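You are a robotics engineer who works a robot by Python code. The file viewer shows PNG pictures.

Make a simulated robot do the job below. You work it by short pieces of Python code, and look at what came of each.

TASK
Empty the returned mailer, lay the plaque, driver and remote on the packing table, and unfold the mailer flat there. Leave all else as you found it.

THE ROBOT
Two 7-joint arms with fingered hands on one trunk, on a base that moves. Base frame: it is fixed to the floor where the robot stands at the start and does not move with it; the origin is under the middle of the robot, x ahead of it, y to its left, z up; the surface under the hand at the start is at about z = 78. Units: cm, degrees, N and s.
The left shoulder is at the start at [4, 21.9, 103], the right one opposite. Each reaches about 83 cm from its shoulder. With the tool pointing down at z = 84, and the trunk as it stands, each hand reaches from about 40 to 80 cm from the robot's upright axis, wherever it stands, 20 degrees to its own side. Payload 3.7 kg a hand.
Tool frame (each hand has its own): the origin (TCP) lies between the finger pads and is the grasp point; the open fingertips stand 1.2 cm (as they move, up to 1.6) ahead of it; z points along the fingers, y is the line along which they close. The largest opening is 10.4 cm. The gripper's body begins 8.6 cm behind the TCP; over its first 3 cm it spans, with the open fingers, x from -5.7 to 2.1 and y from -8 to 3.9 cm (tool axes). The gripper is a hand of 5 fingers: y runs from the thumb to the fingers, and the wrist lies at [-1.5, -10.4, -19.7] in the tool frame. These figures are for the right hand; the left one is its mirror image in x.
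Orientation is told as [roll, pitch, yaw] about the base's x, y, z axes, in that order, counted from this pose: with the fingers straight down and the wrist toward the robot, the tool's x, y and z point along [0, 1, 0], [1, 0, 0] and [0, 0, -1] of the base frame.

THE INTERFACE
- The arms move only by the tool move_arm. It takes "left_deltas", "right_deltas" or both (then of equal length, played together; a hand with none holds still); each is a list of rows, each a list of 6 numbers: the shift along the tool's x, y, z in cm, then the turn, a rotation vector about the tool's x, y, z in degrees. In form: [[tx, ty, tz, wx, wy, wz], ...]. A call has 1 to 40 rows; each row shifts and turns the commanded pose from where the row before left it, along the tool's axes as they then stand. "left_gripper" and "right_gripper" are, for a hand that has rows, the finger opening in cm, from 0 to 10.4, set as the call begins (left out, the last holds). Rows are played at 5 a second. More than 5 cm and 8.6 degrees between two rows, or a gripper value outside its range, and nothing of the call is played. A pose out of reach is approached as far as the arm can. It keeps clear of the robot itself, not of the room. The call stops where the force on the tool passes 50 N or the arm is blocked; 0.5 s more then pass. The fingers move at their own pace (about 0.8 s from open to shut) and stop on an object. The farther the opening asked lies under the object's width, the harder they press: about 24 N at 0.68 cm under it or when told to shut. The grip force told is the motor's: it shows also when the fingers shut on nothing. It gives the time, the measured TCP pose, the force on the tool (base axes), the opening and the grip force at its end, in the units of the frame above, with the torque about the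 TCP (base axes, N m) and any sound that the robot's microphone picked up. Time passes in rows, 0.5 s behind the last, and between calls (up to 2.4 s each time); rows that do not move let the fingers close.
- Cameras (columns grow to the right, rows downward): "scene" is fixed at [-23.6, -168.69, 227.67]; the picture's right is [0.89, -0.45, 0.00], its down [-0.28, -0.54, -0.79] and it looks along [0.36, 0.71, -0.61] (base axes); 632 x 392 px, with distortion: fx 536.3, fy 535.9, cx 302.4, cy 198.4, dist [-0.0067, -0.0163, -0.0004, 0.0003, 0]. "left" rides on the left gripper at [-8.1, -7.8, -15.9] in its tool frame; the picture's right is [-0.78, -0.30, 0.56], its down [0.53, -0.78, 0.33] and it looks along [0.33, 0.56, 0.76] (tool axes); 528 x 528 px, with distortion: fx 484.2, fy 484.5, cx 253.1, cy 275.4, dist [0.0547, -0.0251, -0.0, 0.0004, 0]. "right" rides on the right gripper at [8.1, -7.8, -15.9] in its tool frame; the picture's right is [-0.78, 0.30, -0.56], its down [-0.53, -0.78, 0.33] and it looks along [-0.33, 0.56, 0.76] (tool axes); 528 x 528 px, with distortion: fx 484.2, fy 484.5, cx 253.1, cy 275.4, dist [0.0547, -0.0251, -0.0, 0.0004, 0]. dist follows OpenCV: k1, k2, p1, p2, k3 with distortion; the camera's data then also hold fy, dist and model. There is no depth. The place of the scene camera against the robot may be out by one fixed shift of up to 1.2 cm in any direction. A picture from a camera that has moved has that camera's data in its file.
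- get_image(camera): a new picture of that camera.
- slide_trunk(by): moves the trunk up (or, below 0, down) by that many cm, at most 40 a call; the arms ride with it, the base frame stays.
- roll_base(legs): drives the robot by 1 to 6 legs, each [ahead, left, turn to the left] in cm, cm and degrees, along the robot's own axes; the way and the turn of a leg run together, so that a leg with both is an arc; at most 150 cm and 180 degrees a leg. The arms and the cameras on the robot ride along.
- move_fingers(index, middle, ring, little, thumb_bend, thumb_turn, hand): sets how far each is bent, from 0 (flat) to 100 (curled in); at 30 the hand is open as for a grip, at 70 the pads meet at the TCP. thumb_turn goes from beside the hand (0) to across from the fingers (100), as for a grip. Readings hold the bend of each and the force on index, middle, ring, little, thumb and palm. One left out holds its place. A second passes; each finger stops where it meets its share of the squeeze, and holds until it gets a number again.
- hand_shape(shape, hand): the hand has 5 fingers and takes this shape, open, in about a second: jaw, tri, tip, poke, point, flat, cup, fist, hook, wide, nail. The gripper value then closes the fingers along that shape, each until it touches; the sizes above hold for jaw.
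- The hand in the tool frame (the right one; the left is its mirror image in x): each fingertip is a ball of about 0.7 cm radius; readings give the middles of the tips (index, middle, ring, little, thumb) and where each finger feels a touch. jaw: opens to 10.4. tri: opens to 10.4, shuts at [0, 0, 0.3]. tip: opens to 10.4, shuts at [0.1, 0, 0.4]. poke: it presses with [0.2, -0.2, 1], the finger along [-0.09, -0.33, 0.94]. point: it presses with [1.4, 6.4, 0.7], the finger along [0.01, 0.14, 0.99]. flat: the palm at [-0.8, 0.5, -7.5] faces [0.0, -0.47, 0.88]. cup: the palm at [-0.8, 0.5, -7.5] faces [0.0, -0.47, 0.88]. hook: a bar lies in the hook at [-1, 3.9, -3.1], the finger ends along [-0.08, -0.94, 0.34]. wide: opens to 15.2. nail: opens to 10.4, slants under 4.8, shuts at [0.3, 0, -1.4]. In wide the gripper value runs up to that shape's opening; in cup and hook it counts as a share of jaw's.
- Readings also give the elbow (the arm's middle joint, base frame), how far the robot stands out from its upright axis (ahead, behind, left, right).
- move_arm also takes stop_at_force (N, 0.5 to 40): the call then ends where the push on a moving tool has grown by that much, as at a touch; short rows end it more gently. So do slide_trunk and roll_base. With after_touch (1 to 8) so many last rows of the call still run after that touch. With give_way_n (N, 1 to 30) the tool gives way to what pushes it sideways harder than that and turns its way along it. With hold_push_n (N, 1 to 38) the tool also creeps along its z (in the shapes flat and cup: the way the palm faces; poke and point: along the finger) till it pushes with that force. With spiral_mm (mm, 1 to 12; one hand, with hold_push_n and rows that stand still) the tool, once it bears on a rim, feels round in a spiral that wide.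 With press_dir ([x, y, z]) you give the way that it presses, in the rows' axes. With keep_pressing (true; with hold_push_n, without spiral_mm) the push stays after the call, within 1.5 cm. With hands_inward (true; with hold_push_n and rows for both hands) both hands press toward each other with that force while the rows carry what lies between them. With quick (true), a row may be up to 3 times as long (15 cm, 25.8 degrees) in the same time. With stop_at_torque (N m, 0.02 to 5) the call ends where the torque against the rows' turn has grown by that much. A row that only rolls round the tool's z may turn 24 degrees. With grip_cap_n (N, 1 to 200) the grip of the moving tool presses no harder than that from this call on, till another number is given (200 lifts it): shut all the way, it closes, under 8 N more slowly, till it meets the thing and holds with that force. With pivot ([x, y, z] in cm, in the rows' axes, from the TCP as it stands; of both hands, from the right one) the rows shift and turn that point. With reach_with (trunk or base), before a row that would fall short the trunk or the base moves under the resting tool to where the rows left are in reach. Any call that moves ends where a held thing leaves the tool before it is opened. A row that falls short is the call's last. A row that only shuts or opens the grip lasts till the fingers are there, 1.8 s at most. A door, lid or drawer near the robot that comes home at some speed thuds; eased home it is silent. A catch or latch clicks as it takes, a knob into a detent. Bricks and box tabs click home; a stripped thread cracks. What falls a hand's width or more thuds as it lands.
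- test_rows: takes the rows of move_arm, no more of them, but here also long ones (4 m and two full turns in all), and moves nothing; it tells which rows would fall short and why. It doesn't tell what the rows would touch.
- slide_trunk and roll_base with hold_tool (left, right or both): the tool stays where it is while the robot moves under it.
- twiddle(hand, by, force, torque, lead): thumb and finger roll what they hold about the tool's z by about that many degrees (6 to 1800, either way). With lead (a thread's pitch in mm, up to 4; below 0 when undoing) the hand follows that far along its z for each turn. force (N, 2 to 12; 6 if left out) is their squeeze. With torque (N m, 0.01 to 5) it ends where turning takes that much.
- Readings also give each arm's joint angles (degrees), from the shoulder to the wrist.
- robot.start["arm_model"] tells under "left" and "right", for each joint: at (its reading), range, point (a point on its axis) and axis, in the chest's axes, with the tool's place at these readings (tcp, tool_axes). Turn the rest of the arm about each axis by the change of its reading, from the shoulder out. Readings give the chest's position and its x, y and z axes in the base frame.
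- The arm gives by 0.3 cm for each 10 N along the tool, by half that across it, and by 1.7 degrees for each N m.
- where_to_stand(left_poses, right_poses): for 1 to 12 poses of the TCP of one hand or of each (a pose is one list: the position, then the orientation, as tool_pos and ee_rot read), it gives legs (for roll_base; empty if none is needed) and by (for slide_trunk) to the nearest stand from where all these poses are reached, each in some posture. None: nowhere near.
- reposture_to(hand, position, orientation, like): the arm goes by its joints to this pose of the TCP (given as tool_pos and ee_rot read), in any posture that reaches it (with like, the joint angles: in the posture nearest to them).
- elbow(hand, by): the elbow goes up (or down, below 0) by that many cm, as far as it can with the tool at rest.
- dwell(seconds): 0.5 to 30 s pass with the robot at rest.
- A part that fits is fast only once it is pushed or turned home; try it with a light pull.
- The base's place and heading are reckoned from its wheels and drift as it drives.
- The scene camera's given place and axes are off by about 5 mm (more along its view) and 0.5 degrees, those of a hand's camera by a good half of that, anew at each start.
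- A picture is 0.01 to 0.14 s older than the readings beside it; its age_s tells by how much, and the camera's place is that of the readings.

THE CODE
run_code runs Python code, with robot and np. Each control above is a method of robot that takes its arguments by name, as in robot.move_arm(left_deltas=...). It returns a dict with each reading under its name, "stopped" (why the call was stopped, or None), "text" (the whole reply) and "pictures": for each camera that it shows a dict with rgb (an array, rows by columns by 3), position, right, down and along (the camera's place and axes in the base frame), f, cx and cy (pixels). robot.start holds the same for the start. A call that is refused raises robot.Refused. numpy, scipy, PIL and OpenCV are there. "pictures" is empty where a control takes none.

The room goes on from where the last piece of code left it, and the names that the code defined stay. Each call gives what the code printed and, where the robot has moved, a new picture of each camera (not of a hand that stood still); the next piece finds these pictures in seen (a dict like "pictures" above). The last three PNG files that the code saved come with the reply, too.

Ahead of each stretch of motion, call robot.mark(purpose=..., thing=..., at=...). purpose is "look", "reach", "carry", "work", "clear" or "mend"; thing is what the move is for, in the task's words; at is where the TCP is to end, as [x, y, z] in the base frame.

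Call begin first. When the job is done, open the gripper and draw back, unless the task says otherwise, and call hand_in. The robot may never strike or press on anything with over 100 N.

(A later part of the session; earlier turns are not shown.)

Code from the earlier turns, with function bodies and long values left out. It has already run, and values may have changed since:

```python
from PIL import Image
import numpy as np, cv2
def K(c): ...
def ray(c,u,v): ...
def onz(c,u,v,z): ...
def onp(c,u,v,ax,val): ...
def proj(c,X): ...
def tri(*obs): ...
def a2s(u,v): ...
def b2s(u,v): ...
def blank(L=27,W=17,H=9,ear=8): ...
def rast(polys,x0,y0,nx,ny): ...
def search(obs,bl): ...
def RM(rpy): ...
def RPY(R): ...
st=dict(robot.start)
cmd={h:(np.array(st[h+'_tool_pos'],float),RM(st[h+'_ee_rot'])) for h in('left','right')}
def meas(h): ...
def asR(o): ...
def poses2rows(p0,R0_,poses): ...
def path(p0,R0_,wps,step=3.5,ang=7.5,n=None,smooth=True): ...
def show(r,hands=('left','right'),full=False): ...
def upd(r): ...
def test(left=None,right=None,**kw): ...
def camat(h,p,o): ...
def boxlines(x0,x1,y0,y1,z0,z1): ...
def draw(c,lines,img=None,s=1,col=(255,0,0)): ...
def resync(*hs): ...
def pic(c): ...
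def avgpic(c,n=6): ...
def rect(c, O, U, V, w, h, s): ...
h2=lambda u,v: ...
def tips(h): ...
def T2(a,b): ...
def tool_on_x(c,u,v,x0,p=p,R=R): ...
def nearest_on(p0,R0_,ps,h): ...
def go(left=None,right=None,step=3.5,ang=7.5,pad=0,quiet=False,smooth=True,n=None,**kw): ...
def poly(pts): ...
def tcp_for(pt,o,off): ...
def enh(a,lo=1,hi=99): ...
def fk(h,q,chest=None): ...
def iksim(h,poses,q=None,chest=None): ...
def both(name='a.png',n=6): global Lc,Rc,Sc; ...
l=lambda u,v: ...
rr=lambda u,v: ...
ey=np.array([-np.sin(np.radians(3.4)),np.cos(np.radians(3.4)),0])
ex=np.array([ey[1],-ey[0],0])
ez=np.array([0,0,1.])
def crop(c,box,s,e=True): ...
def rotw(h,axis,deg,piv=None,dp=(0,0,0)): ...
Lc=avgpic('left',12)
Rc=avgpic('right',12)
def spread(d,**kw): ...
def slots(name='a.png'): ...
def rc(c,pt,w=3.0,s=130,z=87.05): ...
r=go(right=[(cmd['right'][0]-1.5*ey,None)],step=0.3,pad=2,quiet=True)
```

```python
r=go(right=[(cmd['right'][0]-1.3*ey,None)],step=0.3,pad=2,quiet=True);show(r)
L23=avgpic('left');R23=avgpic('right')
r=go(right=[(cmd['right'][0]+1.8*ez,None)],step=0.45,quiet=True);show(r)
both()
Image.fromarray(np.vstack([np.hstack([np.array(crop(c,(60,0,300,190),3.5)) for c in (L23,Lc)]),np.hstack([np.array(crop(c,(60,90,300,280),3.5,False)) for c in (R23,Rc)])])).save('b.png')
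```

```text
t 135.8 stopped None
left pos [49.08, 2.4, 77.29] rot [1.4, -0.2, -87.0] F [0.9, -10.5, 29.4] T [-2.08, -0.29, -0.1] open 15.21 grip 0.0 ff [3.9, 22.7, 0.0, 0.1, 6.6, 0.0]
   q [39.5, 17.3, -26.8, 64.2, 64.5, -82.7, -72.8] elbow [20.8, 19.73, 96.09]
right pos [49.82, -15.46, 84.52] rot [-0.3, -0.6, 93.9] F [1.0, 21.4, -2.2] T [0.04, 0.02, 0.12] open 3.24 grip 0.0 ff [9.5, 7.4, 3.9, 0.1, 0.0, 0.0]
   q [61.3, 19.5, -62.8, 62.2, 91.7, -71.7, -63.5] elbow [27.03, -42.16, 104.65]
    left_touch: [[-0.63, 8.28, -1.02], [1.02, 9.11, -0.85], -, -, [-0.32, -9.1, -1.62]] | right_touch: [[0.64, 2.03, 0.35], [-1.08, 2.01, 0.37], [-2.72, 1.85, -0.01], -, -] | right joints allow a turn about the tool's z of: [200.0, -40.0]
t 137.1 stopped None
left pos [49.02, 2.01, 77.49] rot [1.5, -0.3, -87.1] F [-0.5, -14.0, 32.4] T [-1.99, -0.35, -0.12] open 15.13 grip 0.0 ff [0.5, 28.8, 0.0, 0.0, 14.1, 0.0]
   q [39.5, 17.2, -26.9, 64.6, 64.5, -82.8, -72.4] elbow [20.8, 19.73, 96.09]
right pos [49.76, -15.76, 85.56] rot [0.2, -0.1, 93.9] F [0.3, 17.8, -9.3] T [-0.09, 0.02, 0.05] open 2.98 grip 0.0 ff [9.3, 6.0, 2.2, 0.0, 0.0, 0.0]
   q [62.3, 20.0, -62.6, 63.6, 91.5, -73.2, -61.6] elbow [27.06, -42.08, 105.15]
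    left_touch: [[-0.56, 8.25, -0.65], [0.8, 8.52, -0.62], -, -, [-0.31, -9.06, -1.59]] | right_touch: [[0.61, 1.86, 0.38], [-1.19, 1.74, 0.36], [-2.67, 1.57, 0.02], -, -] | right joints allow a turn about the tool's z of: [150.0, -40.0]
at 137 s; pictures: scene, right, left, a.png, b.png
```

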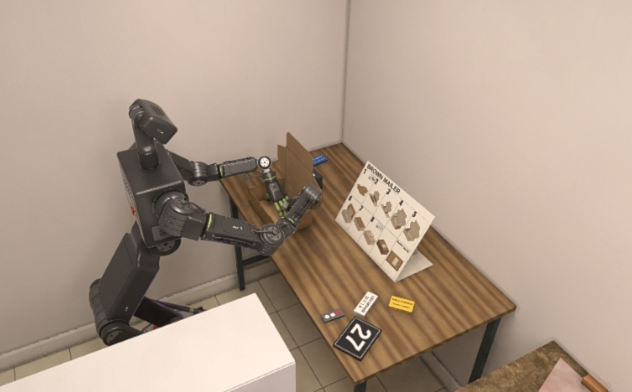

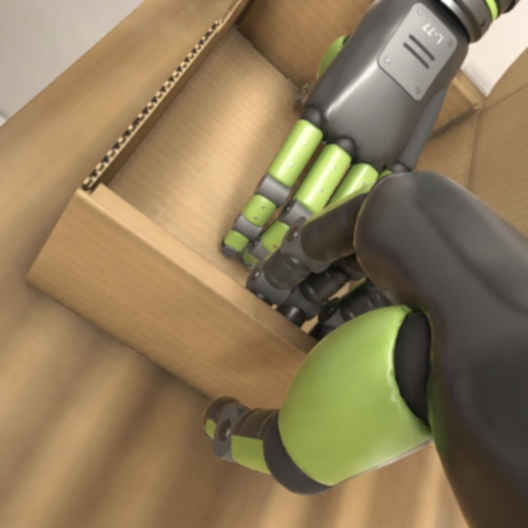

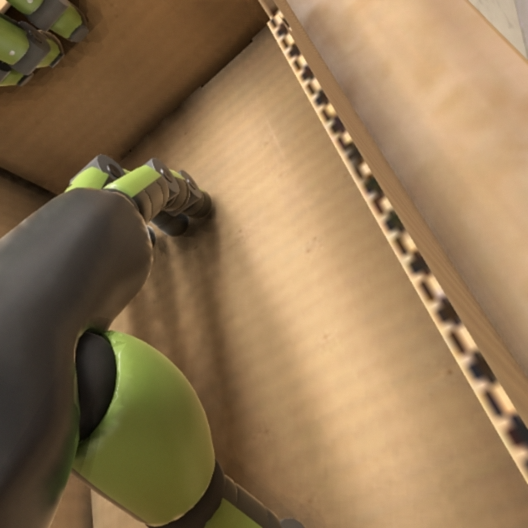

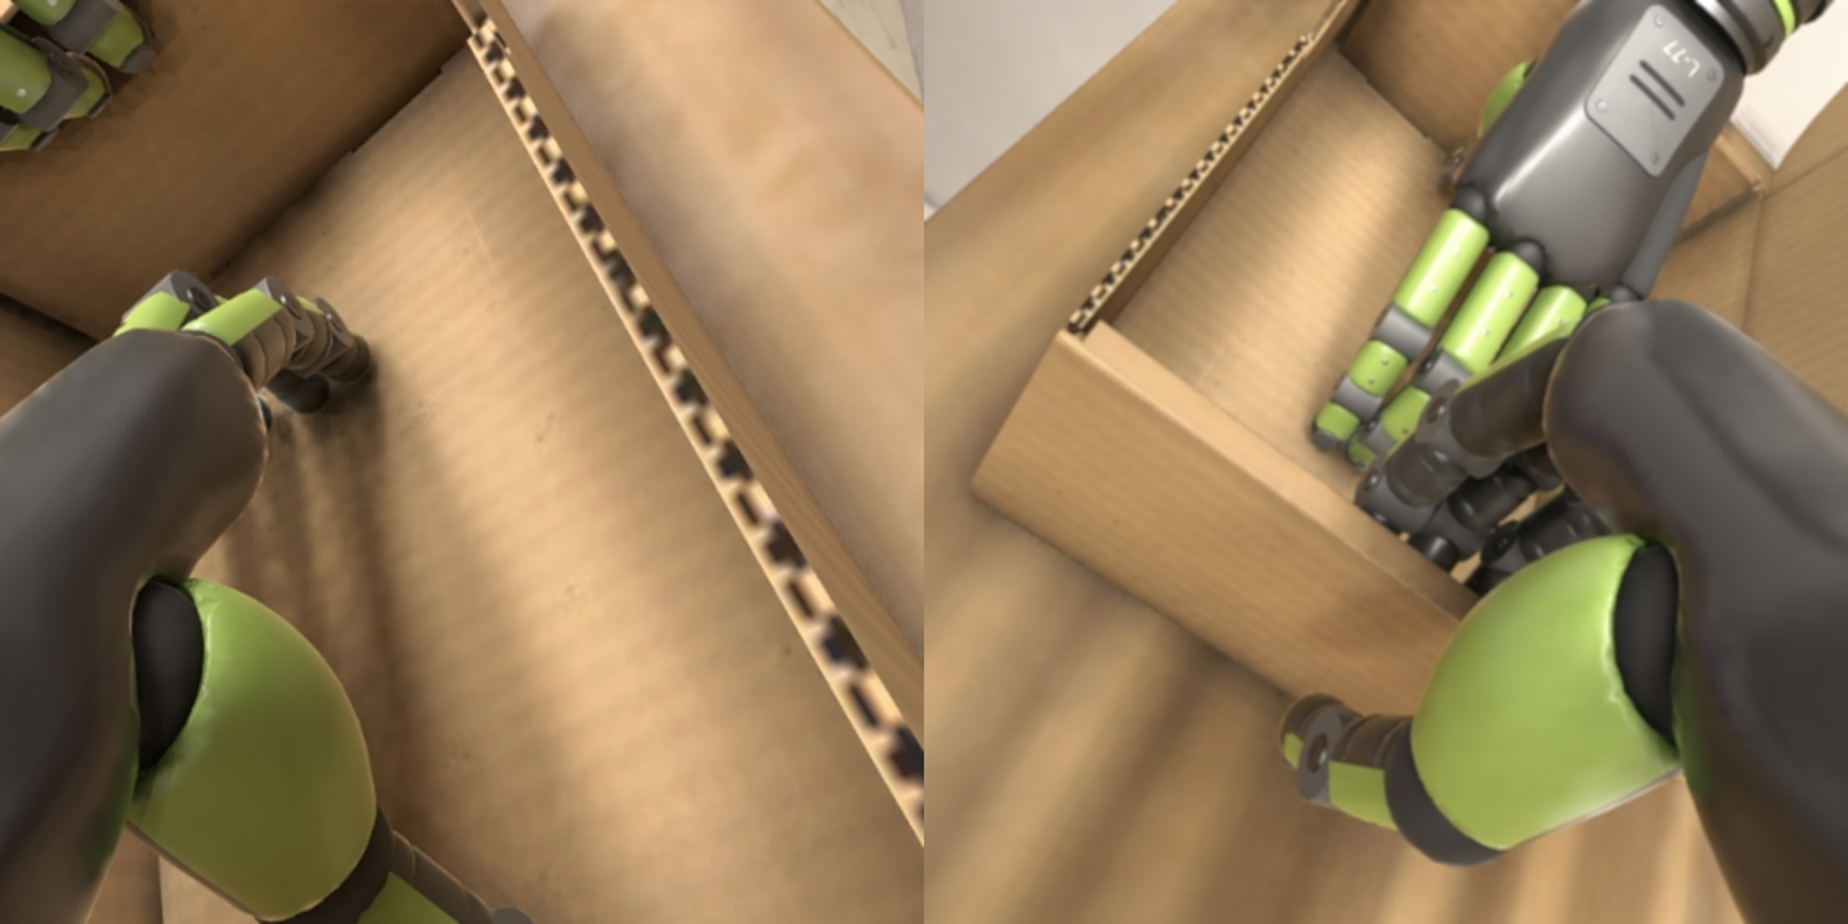

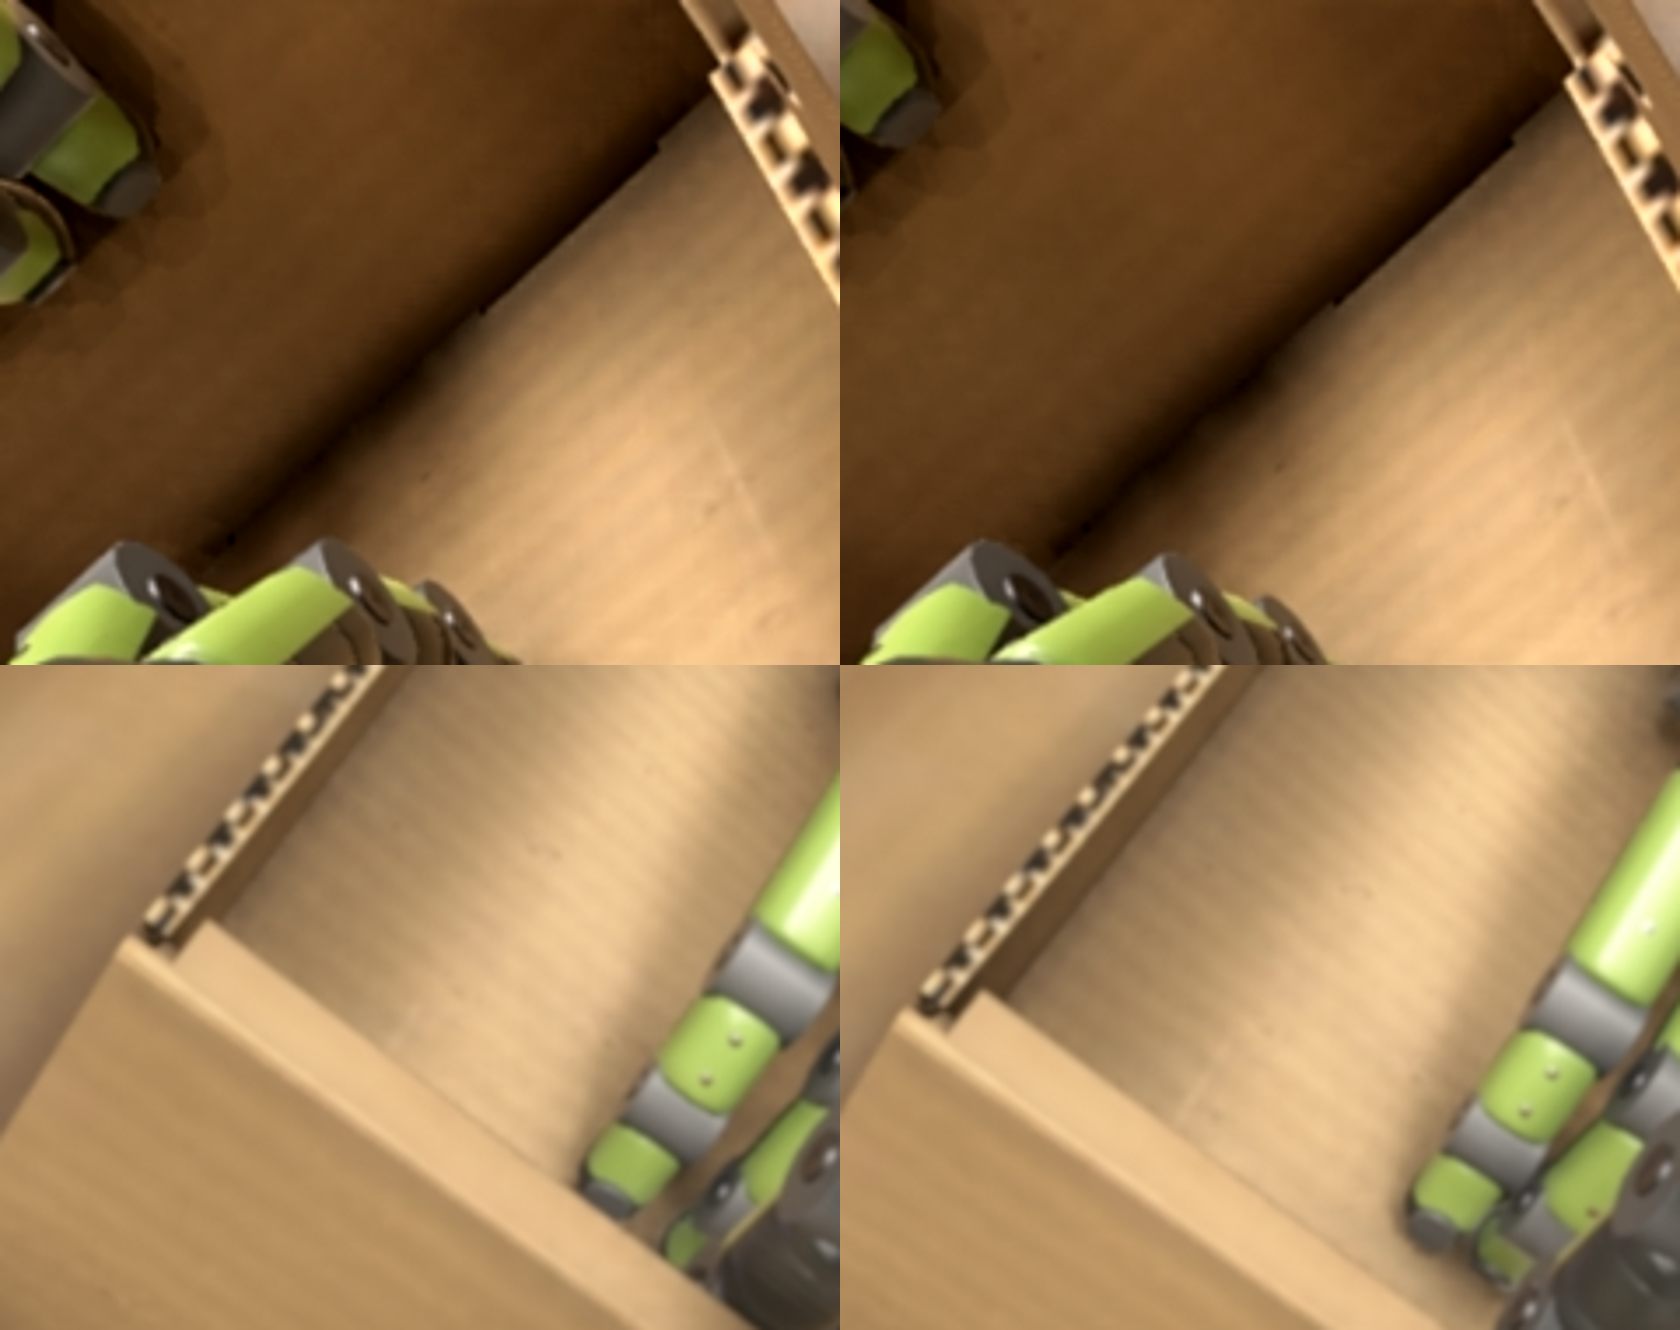

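```python
def edge_strip(c):
    return np.array(crop(c,(130,10,290,150),5))
strips=[edge_strip(Lc)]
r=go(right=[(cmd['right'][0]-0.9*ey+0.2*ez,None,0.45),(cmd['right'][0]-0.9*ey+1.5*ez,None,0.45)],quiet=True);show(r)
p,R=meas('right');print('contact z',[round((p+R@np.array(t))[2],2) for t in st['right_touch'] if t is not None and len(np.atleast_1d(t))==3] if 'right_touch' in st else st.keys())
both();strips.append(edge_strip(Lc));Image.fromarray(np.hstack(strips)).save('b.png')
```

```text
t 138.6 stopped None
left pos [48.81, 1.62, 77.68] rot [1.5, -0.1, -87.6] F [-1.1, -20.5, 28.3] T [-1.7, -0.46, -0.34] open 15.11 grip 0.1 ff [0.1, 26.0, 0.0, 0.0, 23.3, 0.0]
   q [39.5, 17.1, -27.2, 65.5, 64.3, -83.1, -72.0] elbow [20.9, 19.21, 95.92]
right pos [49.6, -16.38, 86.8] rot [0.3, -0.1, 93.9] F [-0.2, 23.7, -14.1] T [-0.18, 0.02, 0.07] open 3.32 grip 0.0 ff [12.4, 8.0, 3.5, 0.1, 0.1, 0.0]
   q [63.0, 21.3, -62.0, 65.2, 91.9, -74.5, -60.8] elbow [27.39, -42.88, 105.63]
    left_touch: [-, [1.58, 8.59, -0.61], -, -, [-0.31, -8.88, -1.5]] | right_touch: [[0.6, 2.0, 0.44], [-1.08, 2.0, 0.38], [-2.78, 1.87, 0.16], -, -] | right joints allow a turn about the tool's z of: [210.0, -50.0]
contact z [np.float64(86.37), np.float64(86.42), np.float64(86.63)]
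at 139 s; pictures: scene, right, left, a.png, b.png
```

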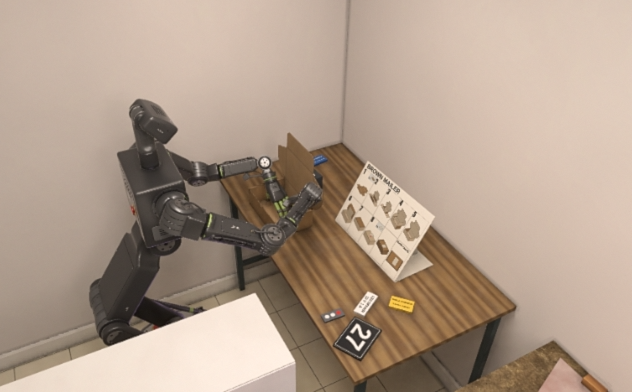

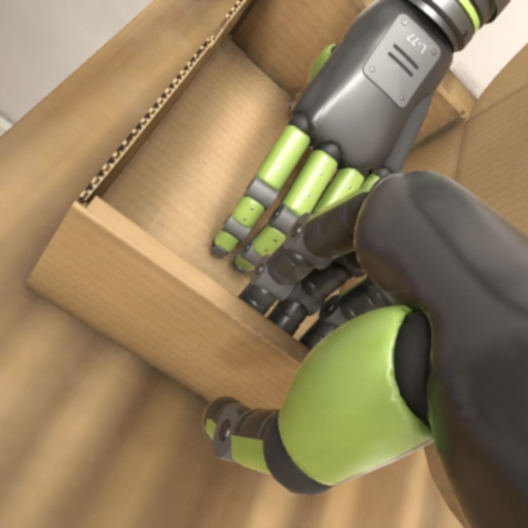

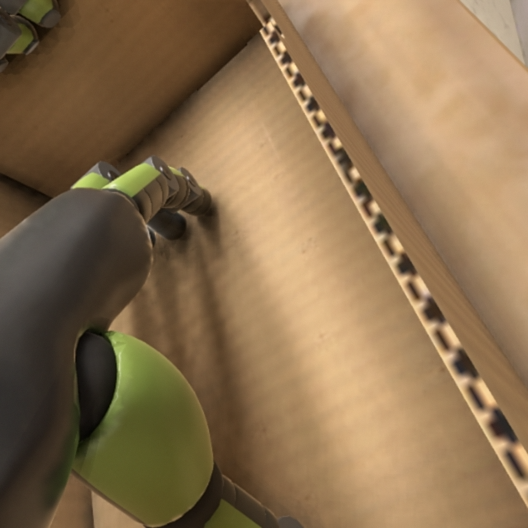

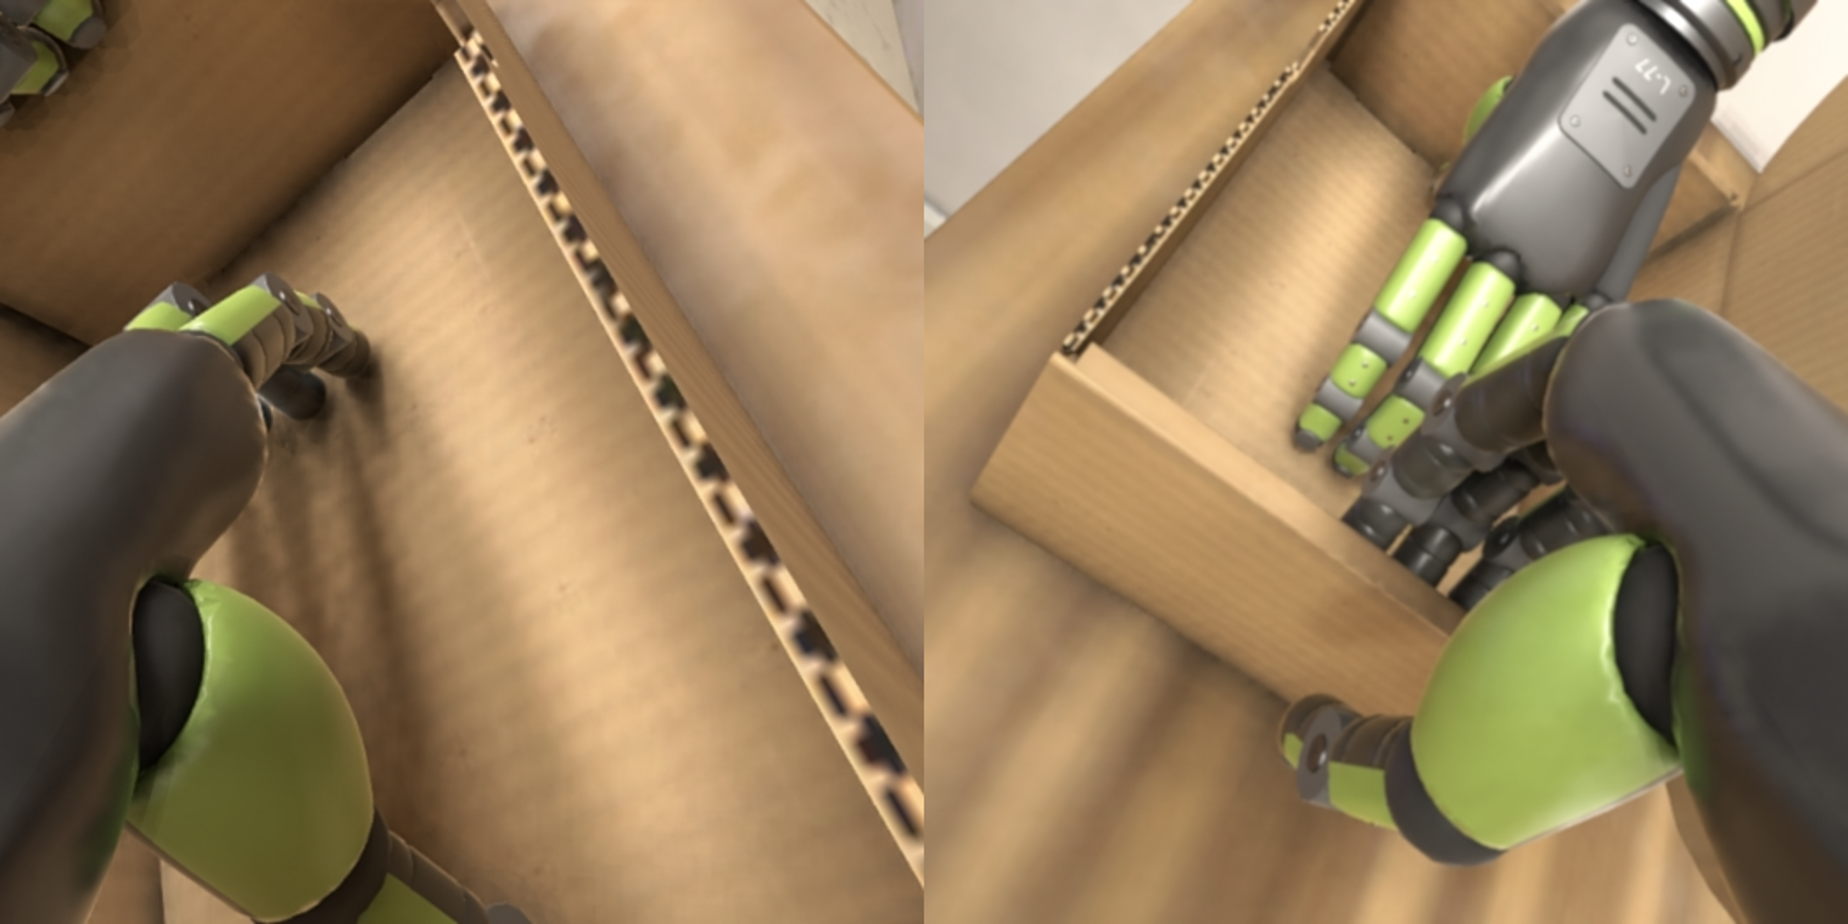

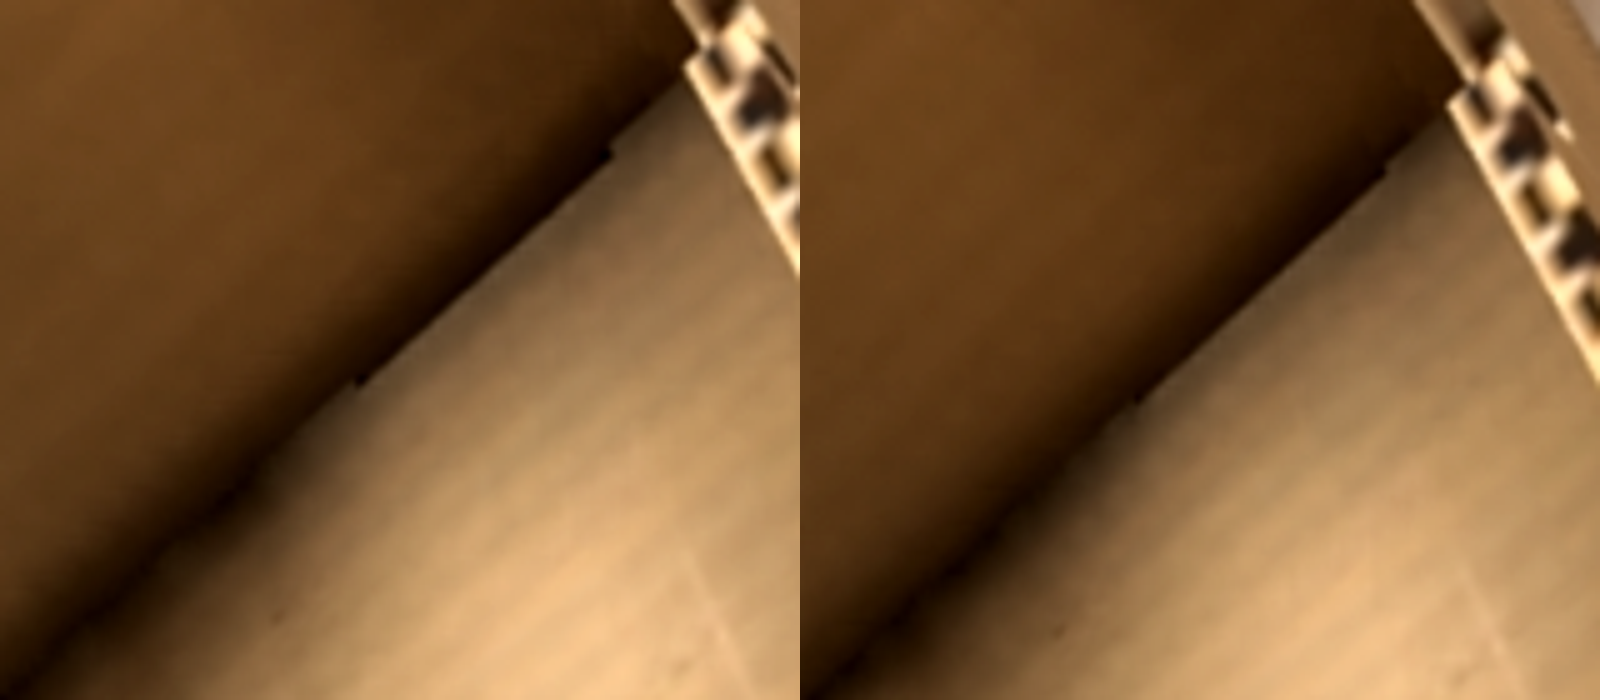

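```python
def cz(h='right'):
    p,R=meas(h);return [None if t is None else (p+R@np.array(t)).round(2).tolist() for t in st.get(h+'_touch',[])]
strips=[]
for k in range(2):
    r=go(right=[(cmd['right'][0]-0.3*ey+0.33*ez,None)],step=0.5,quiet=True);show(r,('right',));print(r['left_force'],cz())
    both();strips.append(edge_strip(Lc))
    if r['right_force'][1]<12: break
Image.fromarray(np.hstack(strips)).save('b.png')
```

```text
t 139.3 stopped None
right pos [49.72, -16.55, 87.27] rot [0.1, -0.2, 94.1] F [-0.3, 27.5, -13.8] T [-0.19, 0.02, 0.12] open 3.26 grip 0.1 ff [13.9, 10.6, 2.7, 0.0, 0.1, 0.0]
   q [63.2, 21.6, -61.8, 65.8, 92.1, -74.9, -60.5] elbow [27.56, -42.93, 105.81]
    left_touch: [-, [1.61, 8.53, -0.61], -, -, [-0.26, -9.03, -1.51]] | right_touch: [[0.61, 2.1, 0.43], [-1.27, 1.97, 0.46], [-2.74, 1.81, 0.28], -, -] | right joints allow a turn about the tool's z of: [220.0, -50.0]
[0.2, -23.6, 26.4] [[48.96, -14.5, 86.85], [50.84, -14.49, 86.81], [52.32, -14.55, 86.99], None, None]
t 140.8 stopped None
right pos [50.22, -17.89, 88.25] rot [-0.1, 0.0, 93.4] F [-0.2, -0.3, -0.1] T [0.0, -0.02, 0.0] open 3.12 grip 0.0 ff [0.0, 0.0, 0.0, 0.1, 0.0, 0.0]
   q [64.1, 22.6, -61.0, 65.4, 92.4, -76.0, -60.7] elbow [27.48, -43.67, 106.33]
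    left_touch: [-, [1.39, 8.44, -0.6], -, -, [-0.25, -9.41, -1.86]] | right joints allow a turn about the tool's z of: [220.0, -50.0]
[2.0, -3.8, 29.9] [[49.49, -15.83, 87.82], [51.37, -15.85, 87.79], [52.85, -15.92, 87.97], None, None]
at 141 s; pictures: scene, right, left, a.png, b.png
```

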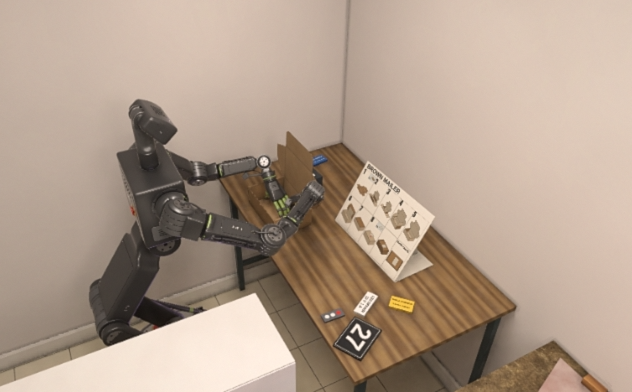

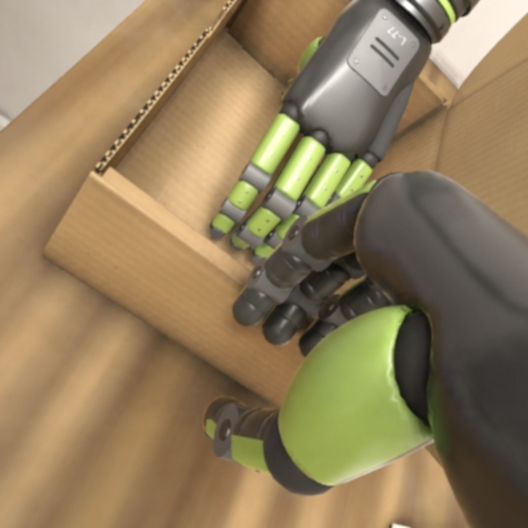

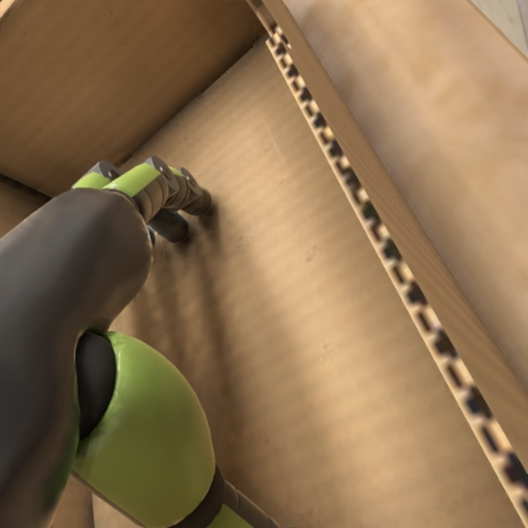

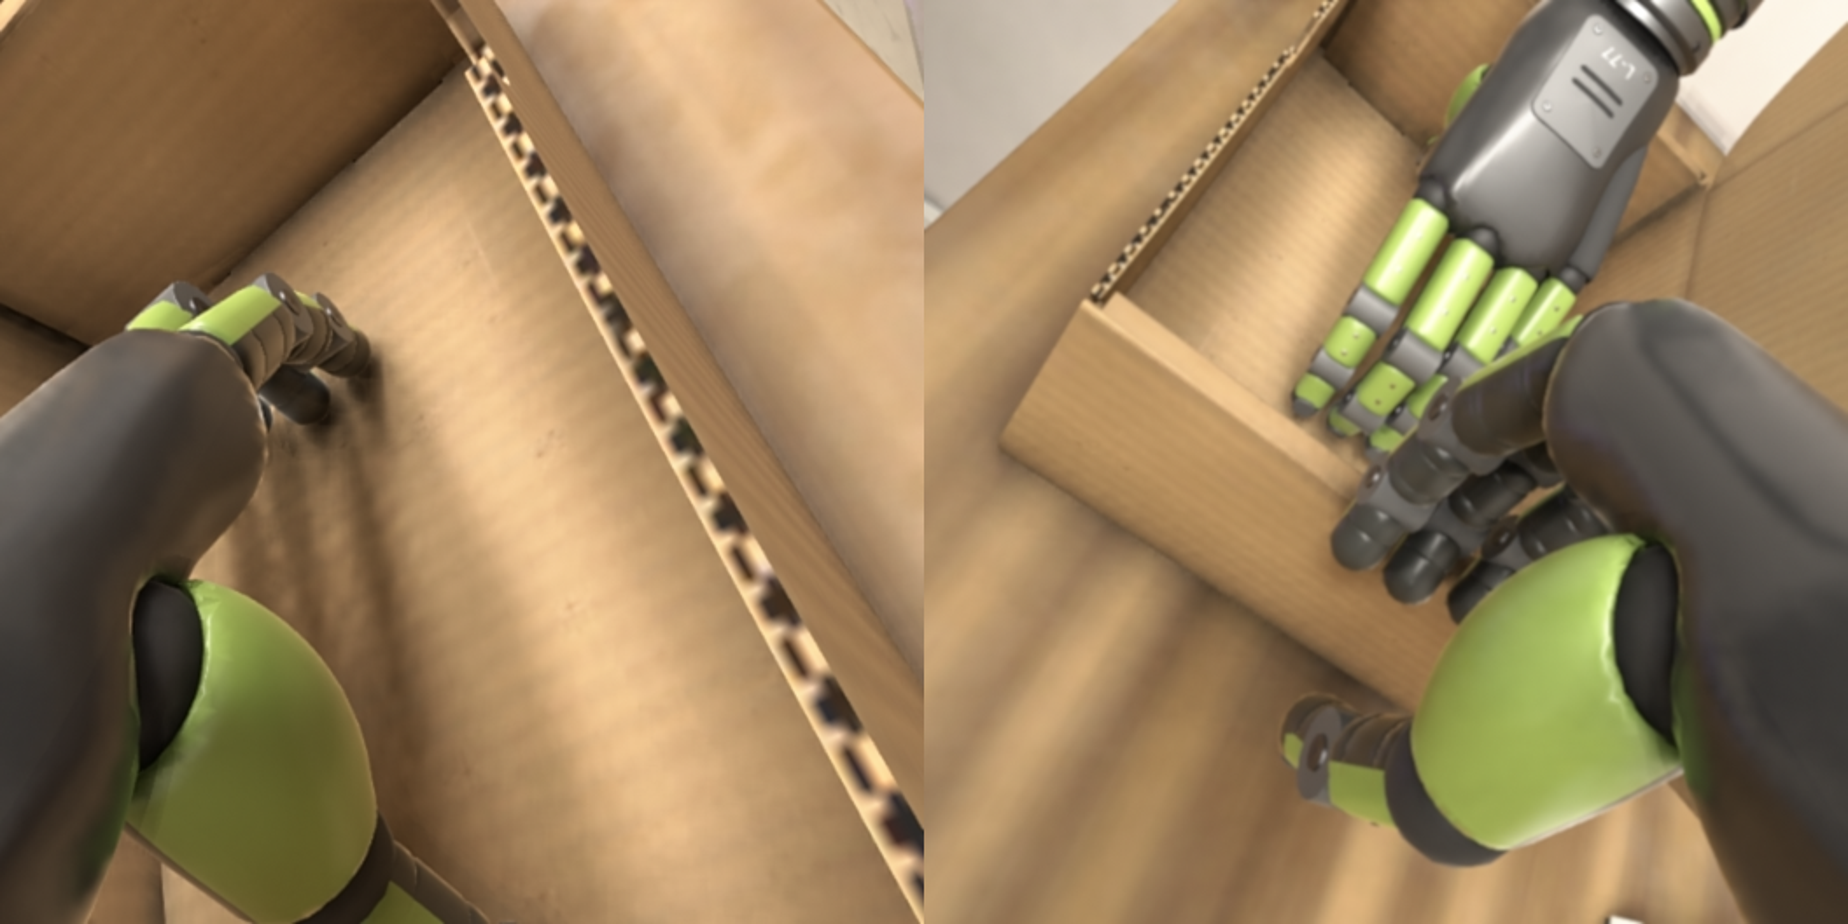

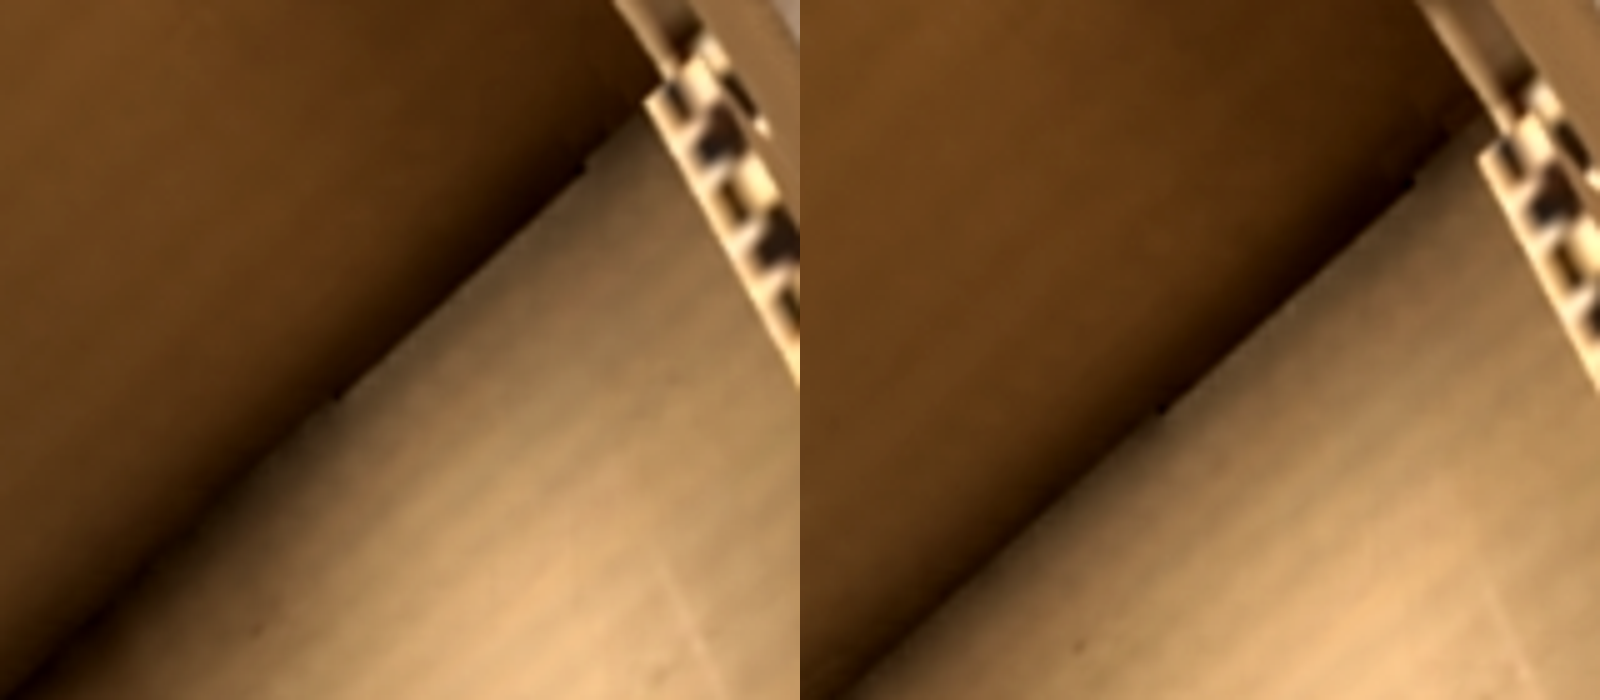

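```python
Lc=avgpic('left',30)
yw=-13.0
a=rect(Lc,np.array([59.5,yw+0.5,81.5]),-ex,(0,0,-1),18,5.5,100).astype(float)
g=np.log(a.mean(2)+3);from scipy.ndimage import gaussian_filter as gf
hp=g-gf(g,40);hp=np.clip(128+hp*330,0,255)
out=np.vstack([np.clip(255*(a/180)**0.6,0,255),np.repeat(hp[...,None],3,2)]).astype(np.uint8)
Image.fromarray(out).save('a.png')
print(onz(Lc,*l(358,157),78.22),onz(Lc,*l(443,85),78.22),onz(Lc,*l(230,272),78.22))
```

```text
[ 47.14 -13.32  78.22] [ 43.77 -13.16  78.22] [ 53.06 -13.27  78.22]
at 141 s; pictures: a.png
```

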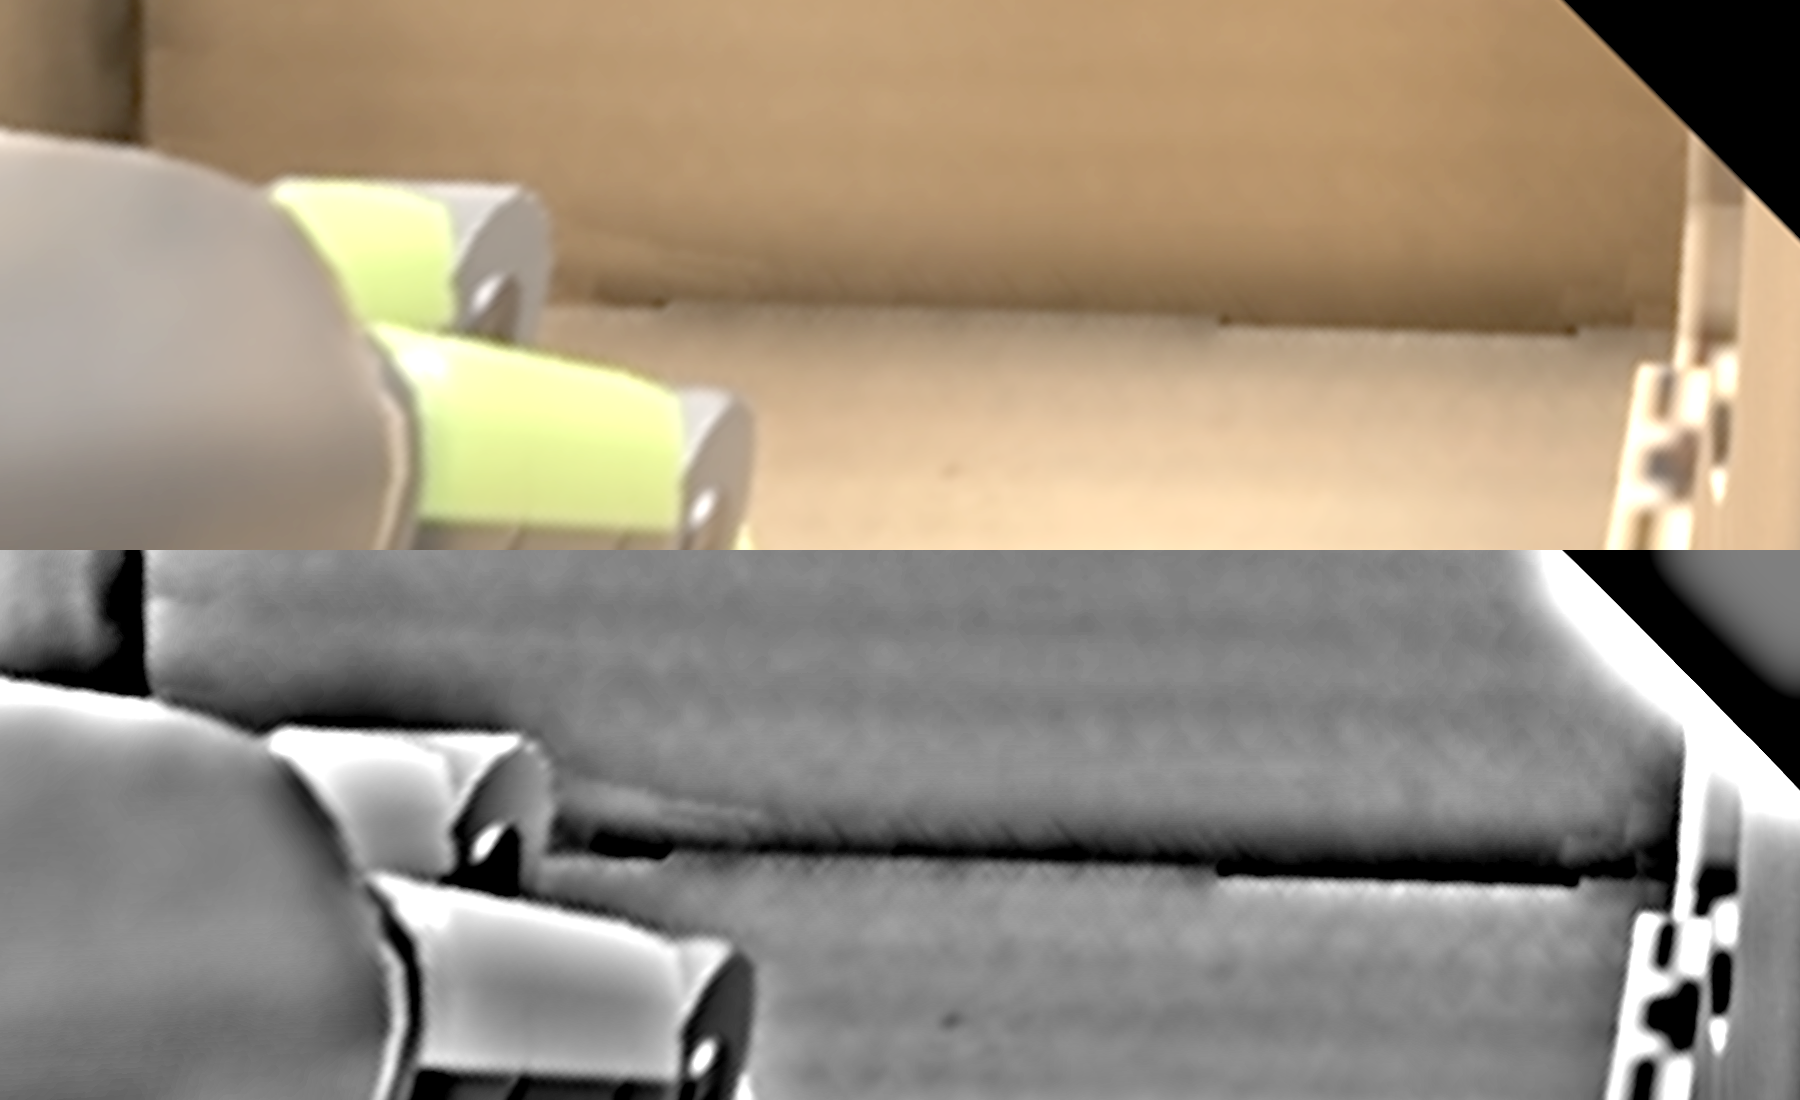

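```python
def prof(s,speck):
    g=s.astype(float).mean(2)
    x0,y0=speck;w=g[y0-20:y0+21,x0-20:x0+21];w=gf(w,2)-gf(w,10);iy,ix=np.unravel_index(w.argmin(),w.shape);x0+=ix-20;y0+=iy-20
    from scipy.ndimage import map_coordinates as mc
    t=np.array([1,-0.875]);t/=np.linalg.norm(t);n=np.array([t[1],-t[0]]);out=[]
    for a,b in((100,190),(240,300),(300,400),(450,520)):
        ss=np.arange(a,b,2.);nn=np.arange(80,170,.5)
        Pq=np.array([x0,y0])[None,None]+ss[:,None,None]*t+nn[None,:,None]*n
        p=mc(g,[Pq[...,1],Pq[...,0]],order=1).mean(0);d=np.gradient(gf(p,3));out.append(nn[d.argmin()])
    return (x0,y0),out
print(prof(strips[0],(256,630)),prof(strips[1],(279,646)))
print(prof(edge_strip(L23),(260,628)))
Image.fromarray(np.hstack([edge_strip(L23),strips[0]])).save('a.png')
```

```text
((np.int64(256), np.int64(630)), [np.float64(123.0), np.float64(120.5), np.float64(122.5), np.float64(126.5)]) ((np.int64(279), np.int64(646)), [np.float64(124.0), np.float64(119.5), np.float64(121.5), np.float64(124.0)])
((np.int64(257), np.int64(631)), [np.float64(128.0), np.float64(121.5), np.float64(123.5), np.float64(127.0)])
at 141 s; pictures: a.png
```

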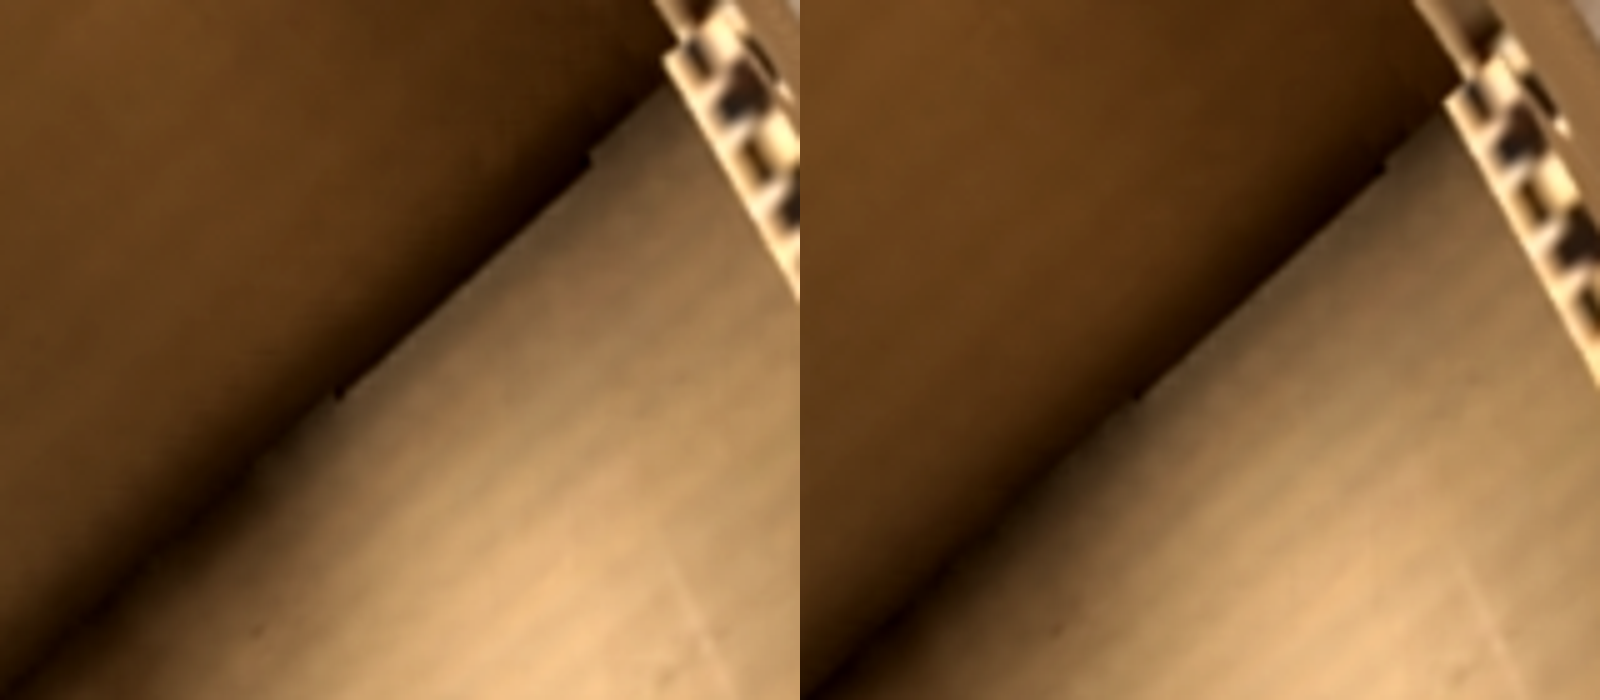

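```python
Rc=avgpic('right',8)
print([onz(Rc,*rr(*q),87.05) for q in[(1086,302),(1117,293),(1360,462)]],[onz(Rc,*rr(*q),86.8) for q in[(1100,292),(1230,118),(1290,48)]],onz(Rc,*rr(1000,438),77.95),onz(Rc,*rr(1325,45),78.2))
show(st)
print(tips('left'))
Image.fromarray(Rc['rgb']).resize((1056,1056),Image.BICUBIC).save('a.png')
```

```text
[array([ 41.17, -14.  ,  87.05]), array([ 41.56, -13.25,  87.05]), array([ 48.91, -12.8 ,  87.05])] [array([ 41.25, -13.35,  86.8 ]), array([40.93, -5.63, 86.8 ]), array([40.94, -1.26, 86.8 ])] [ 41.14 -13.67  77.95] [41.29 13.21 78.2 ]
t 140.8 stopped None
left pos [49.08, 2.41, 77.67] rot [1.8, -0.1, -86.8] F [2.0, -3.8, 29.9] T [-2.2, -0.5, -0.05] open 15.13 grip 0.0 ff [0.0, 29.3, 0.0, 0.1, 12.1, 0.0]
   q [39.4, 17.7, -26.5, 64.9, 64.6, -82.9, -72.7] elbow [20.68, 19.79, 96.01]
right pos [50.22, -17.89, 88.25] rot [-0.1, 0.0, 93.4] F [-0.2, -0.3, -0.1] T [0.0, -0.02, 0.0] open 3.12 grip 0.0 ff [0.0, 0.0, 0.0, 0.1, 0.0, 0.0]
   q [64.1, 22.6, -61.0, 65.4, 92.4, -76.0, -60.7] elbow [27.48, -43.67, 106.33]
    left_touch: [-, [1.39, 8.44, -0.6], -, -, [-0.25, -9.41, -1.86]] | right joints allow a turn about the tool's z of: [220.0, -50.0]
[[48.98 -5.9  79.13]
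 [50.64 -5.44 78.93]
 [52.26 -5.69 79.58]
 [53.97 -5.11 81.65]
 [48.49 10.97 79.33]]
at 141 s; pictures: a.png
```

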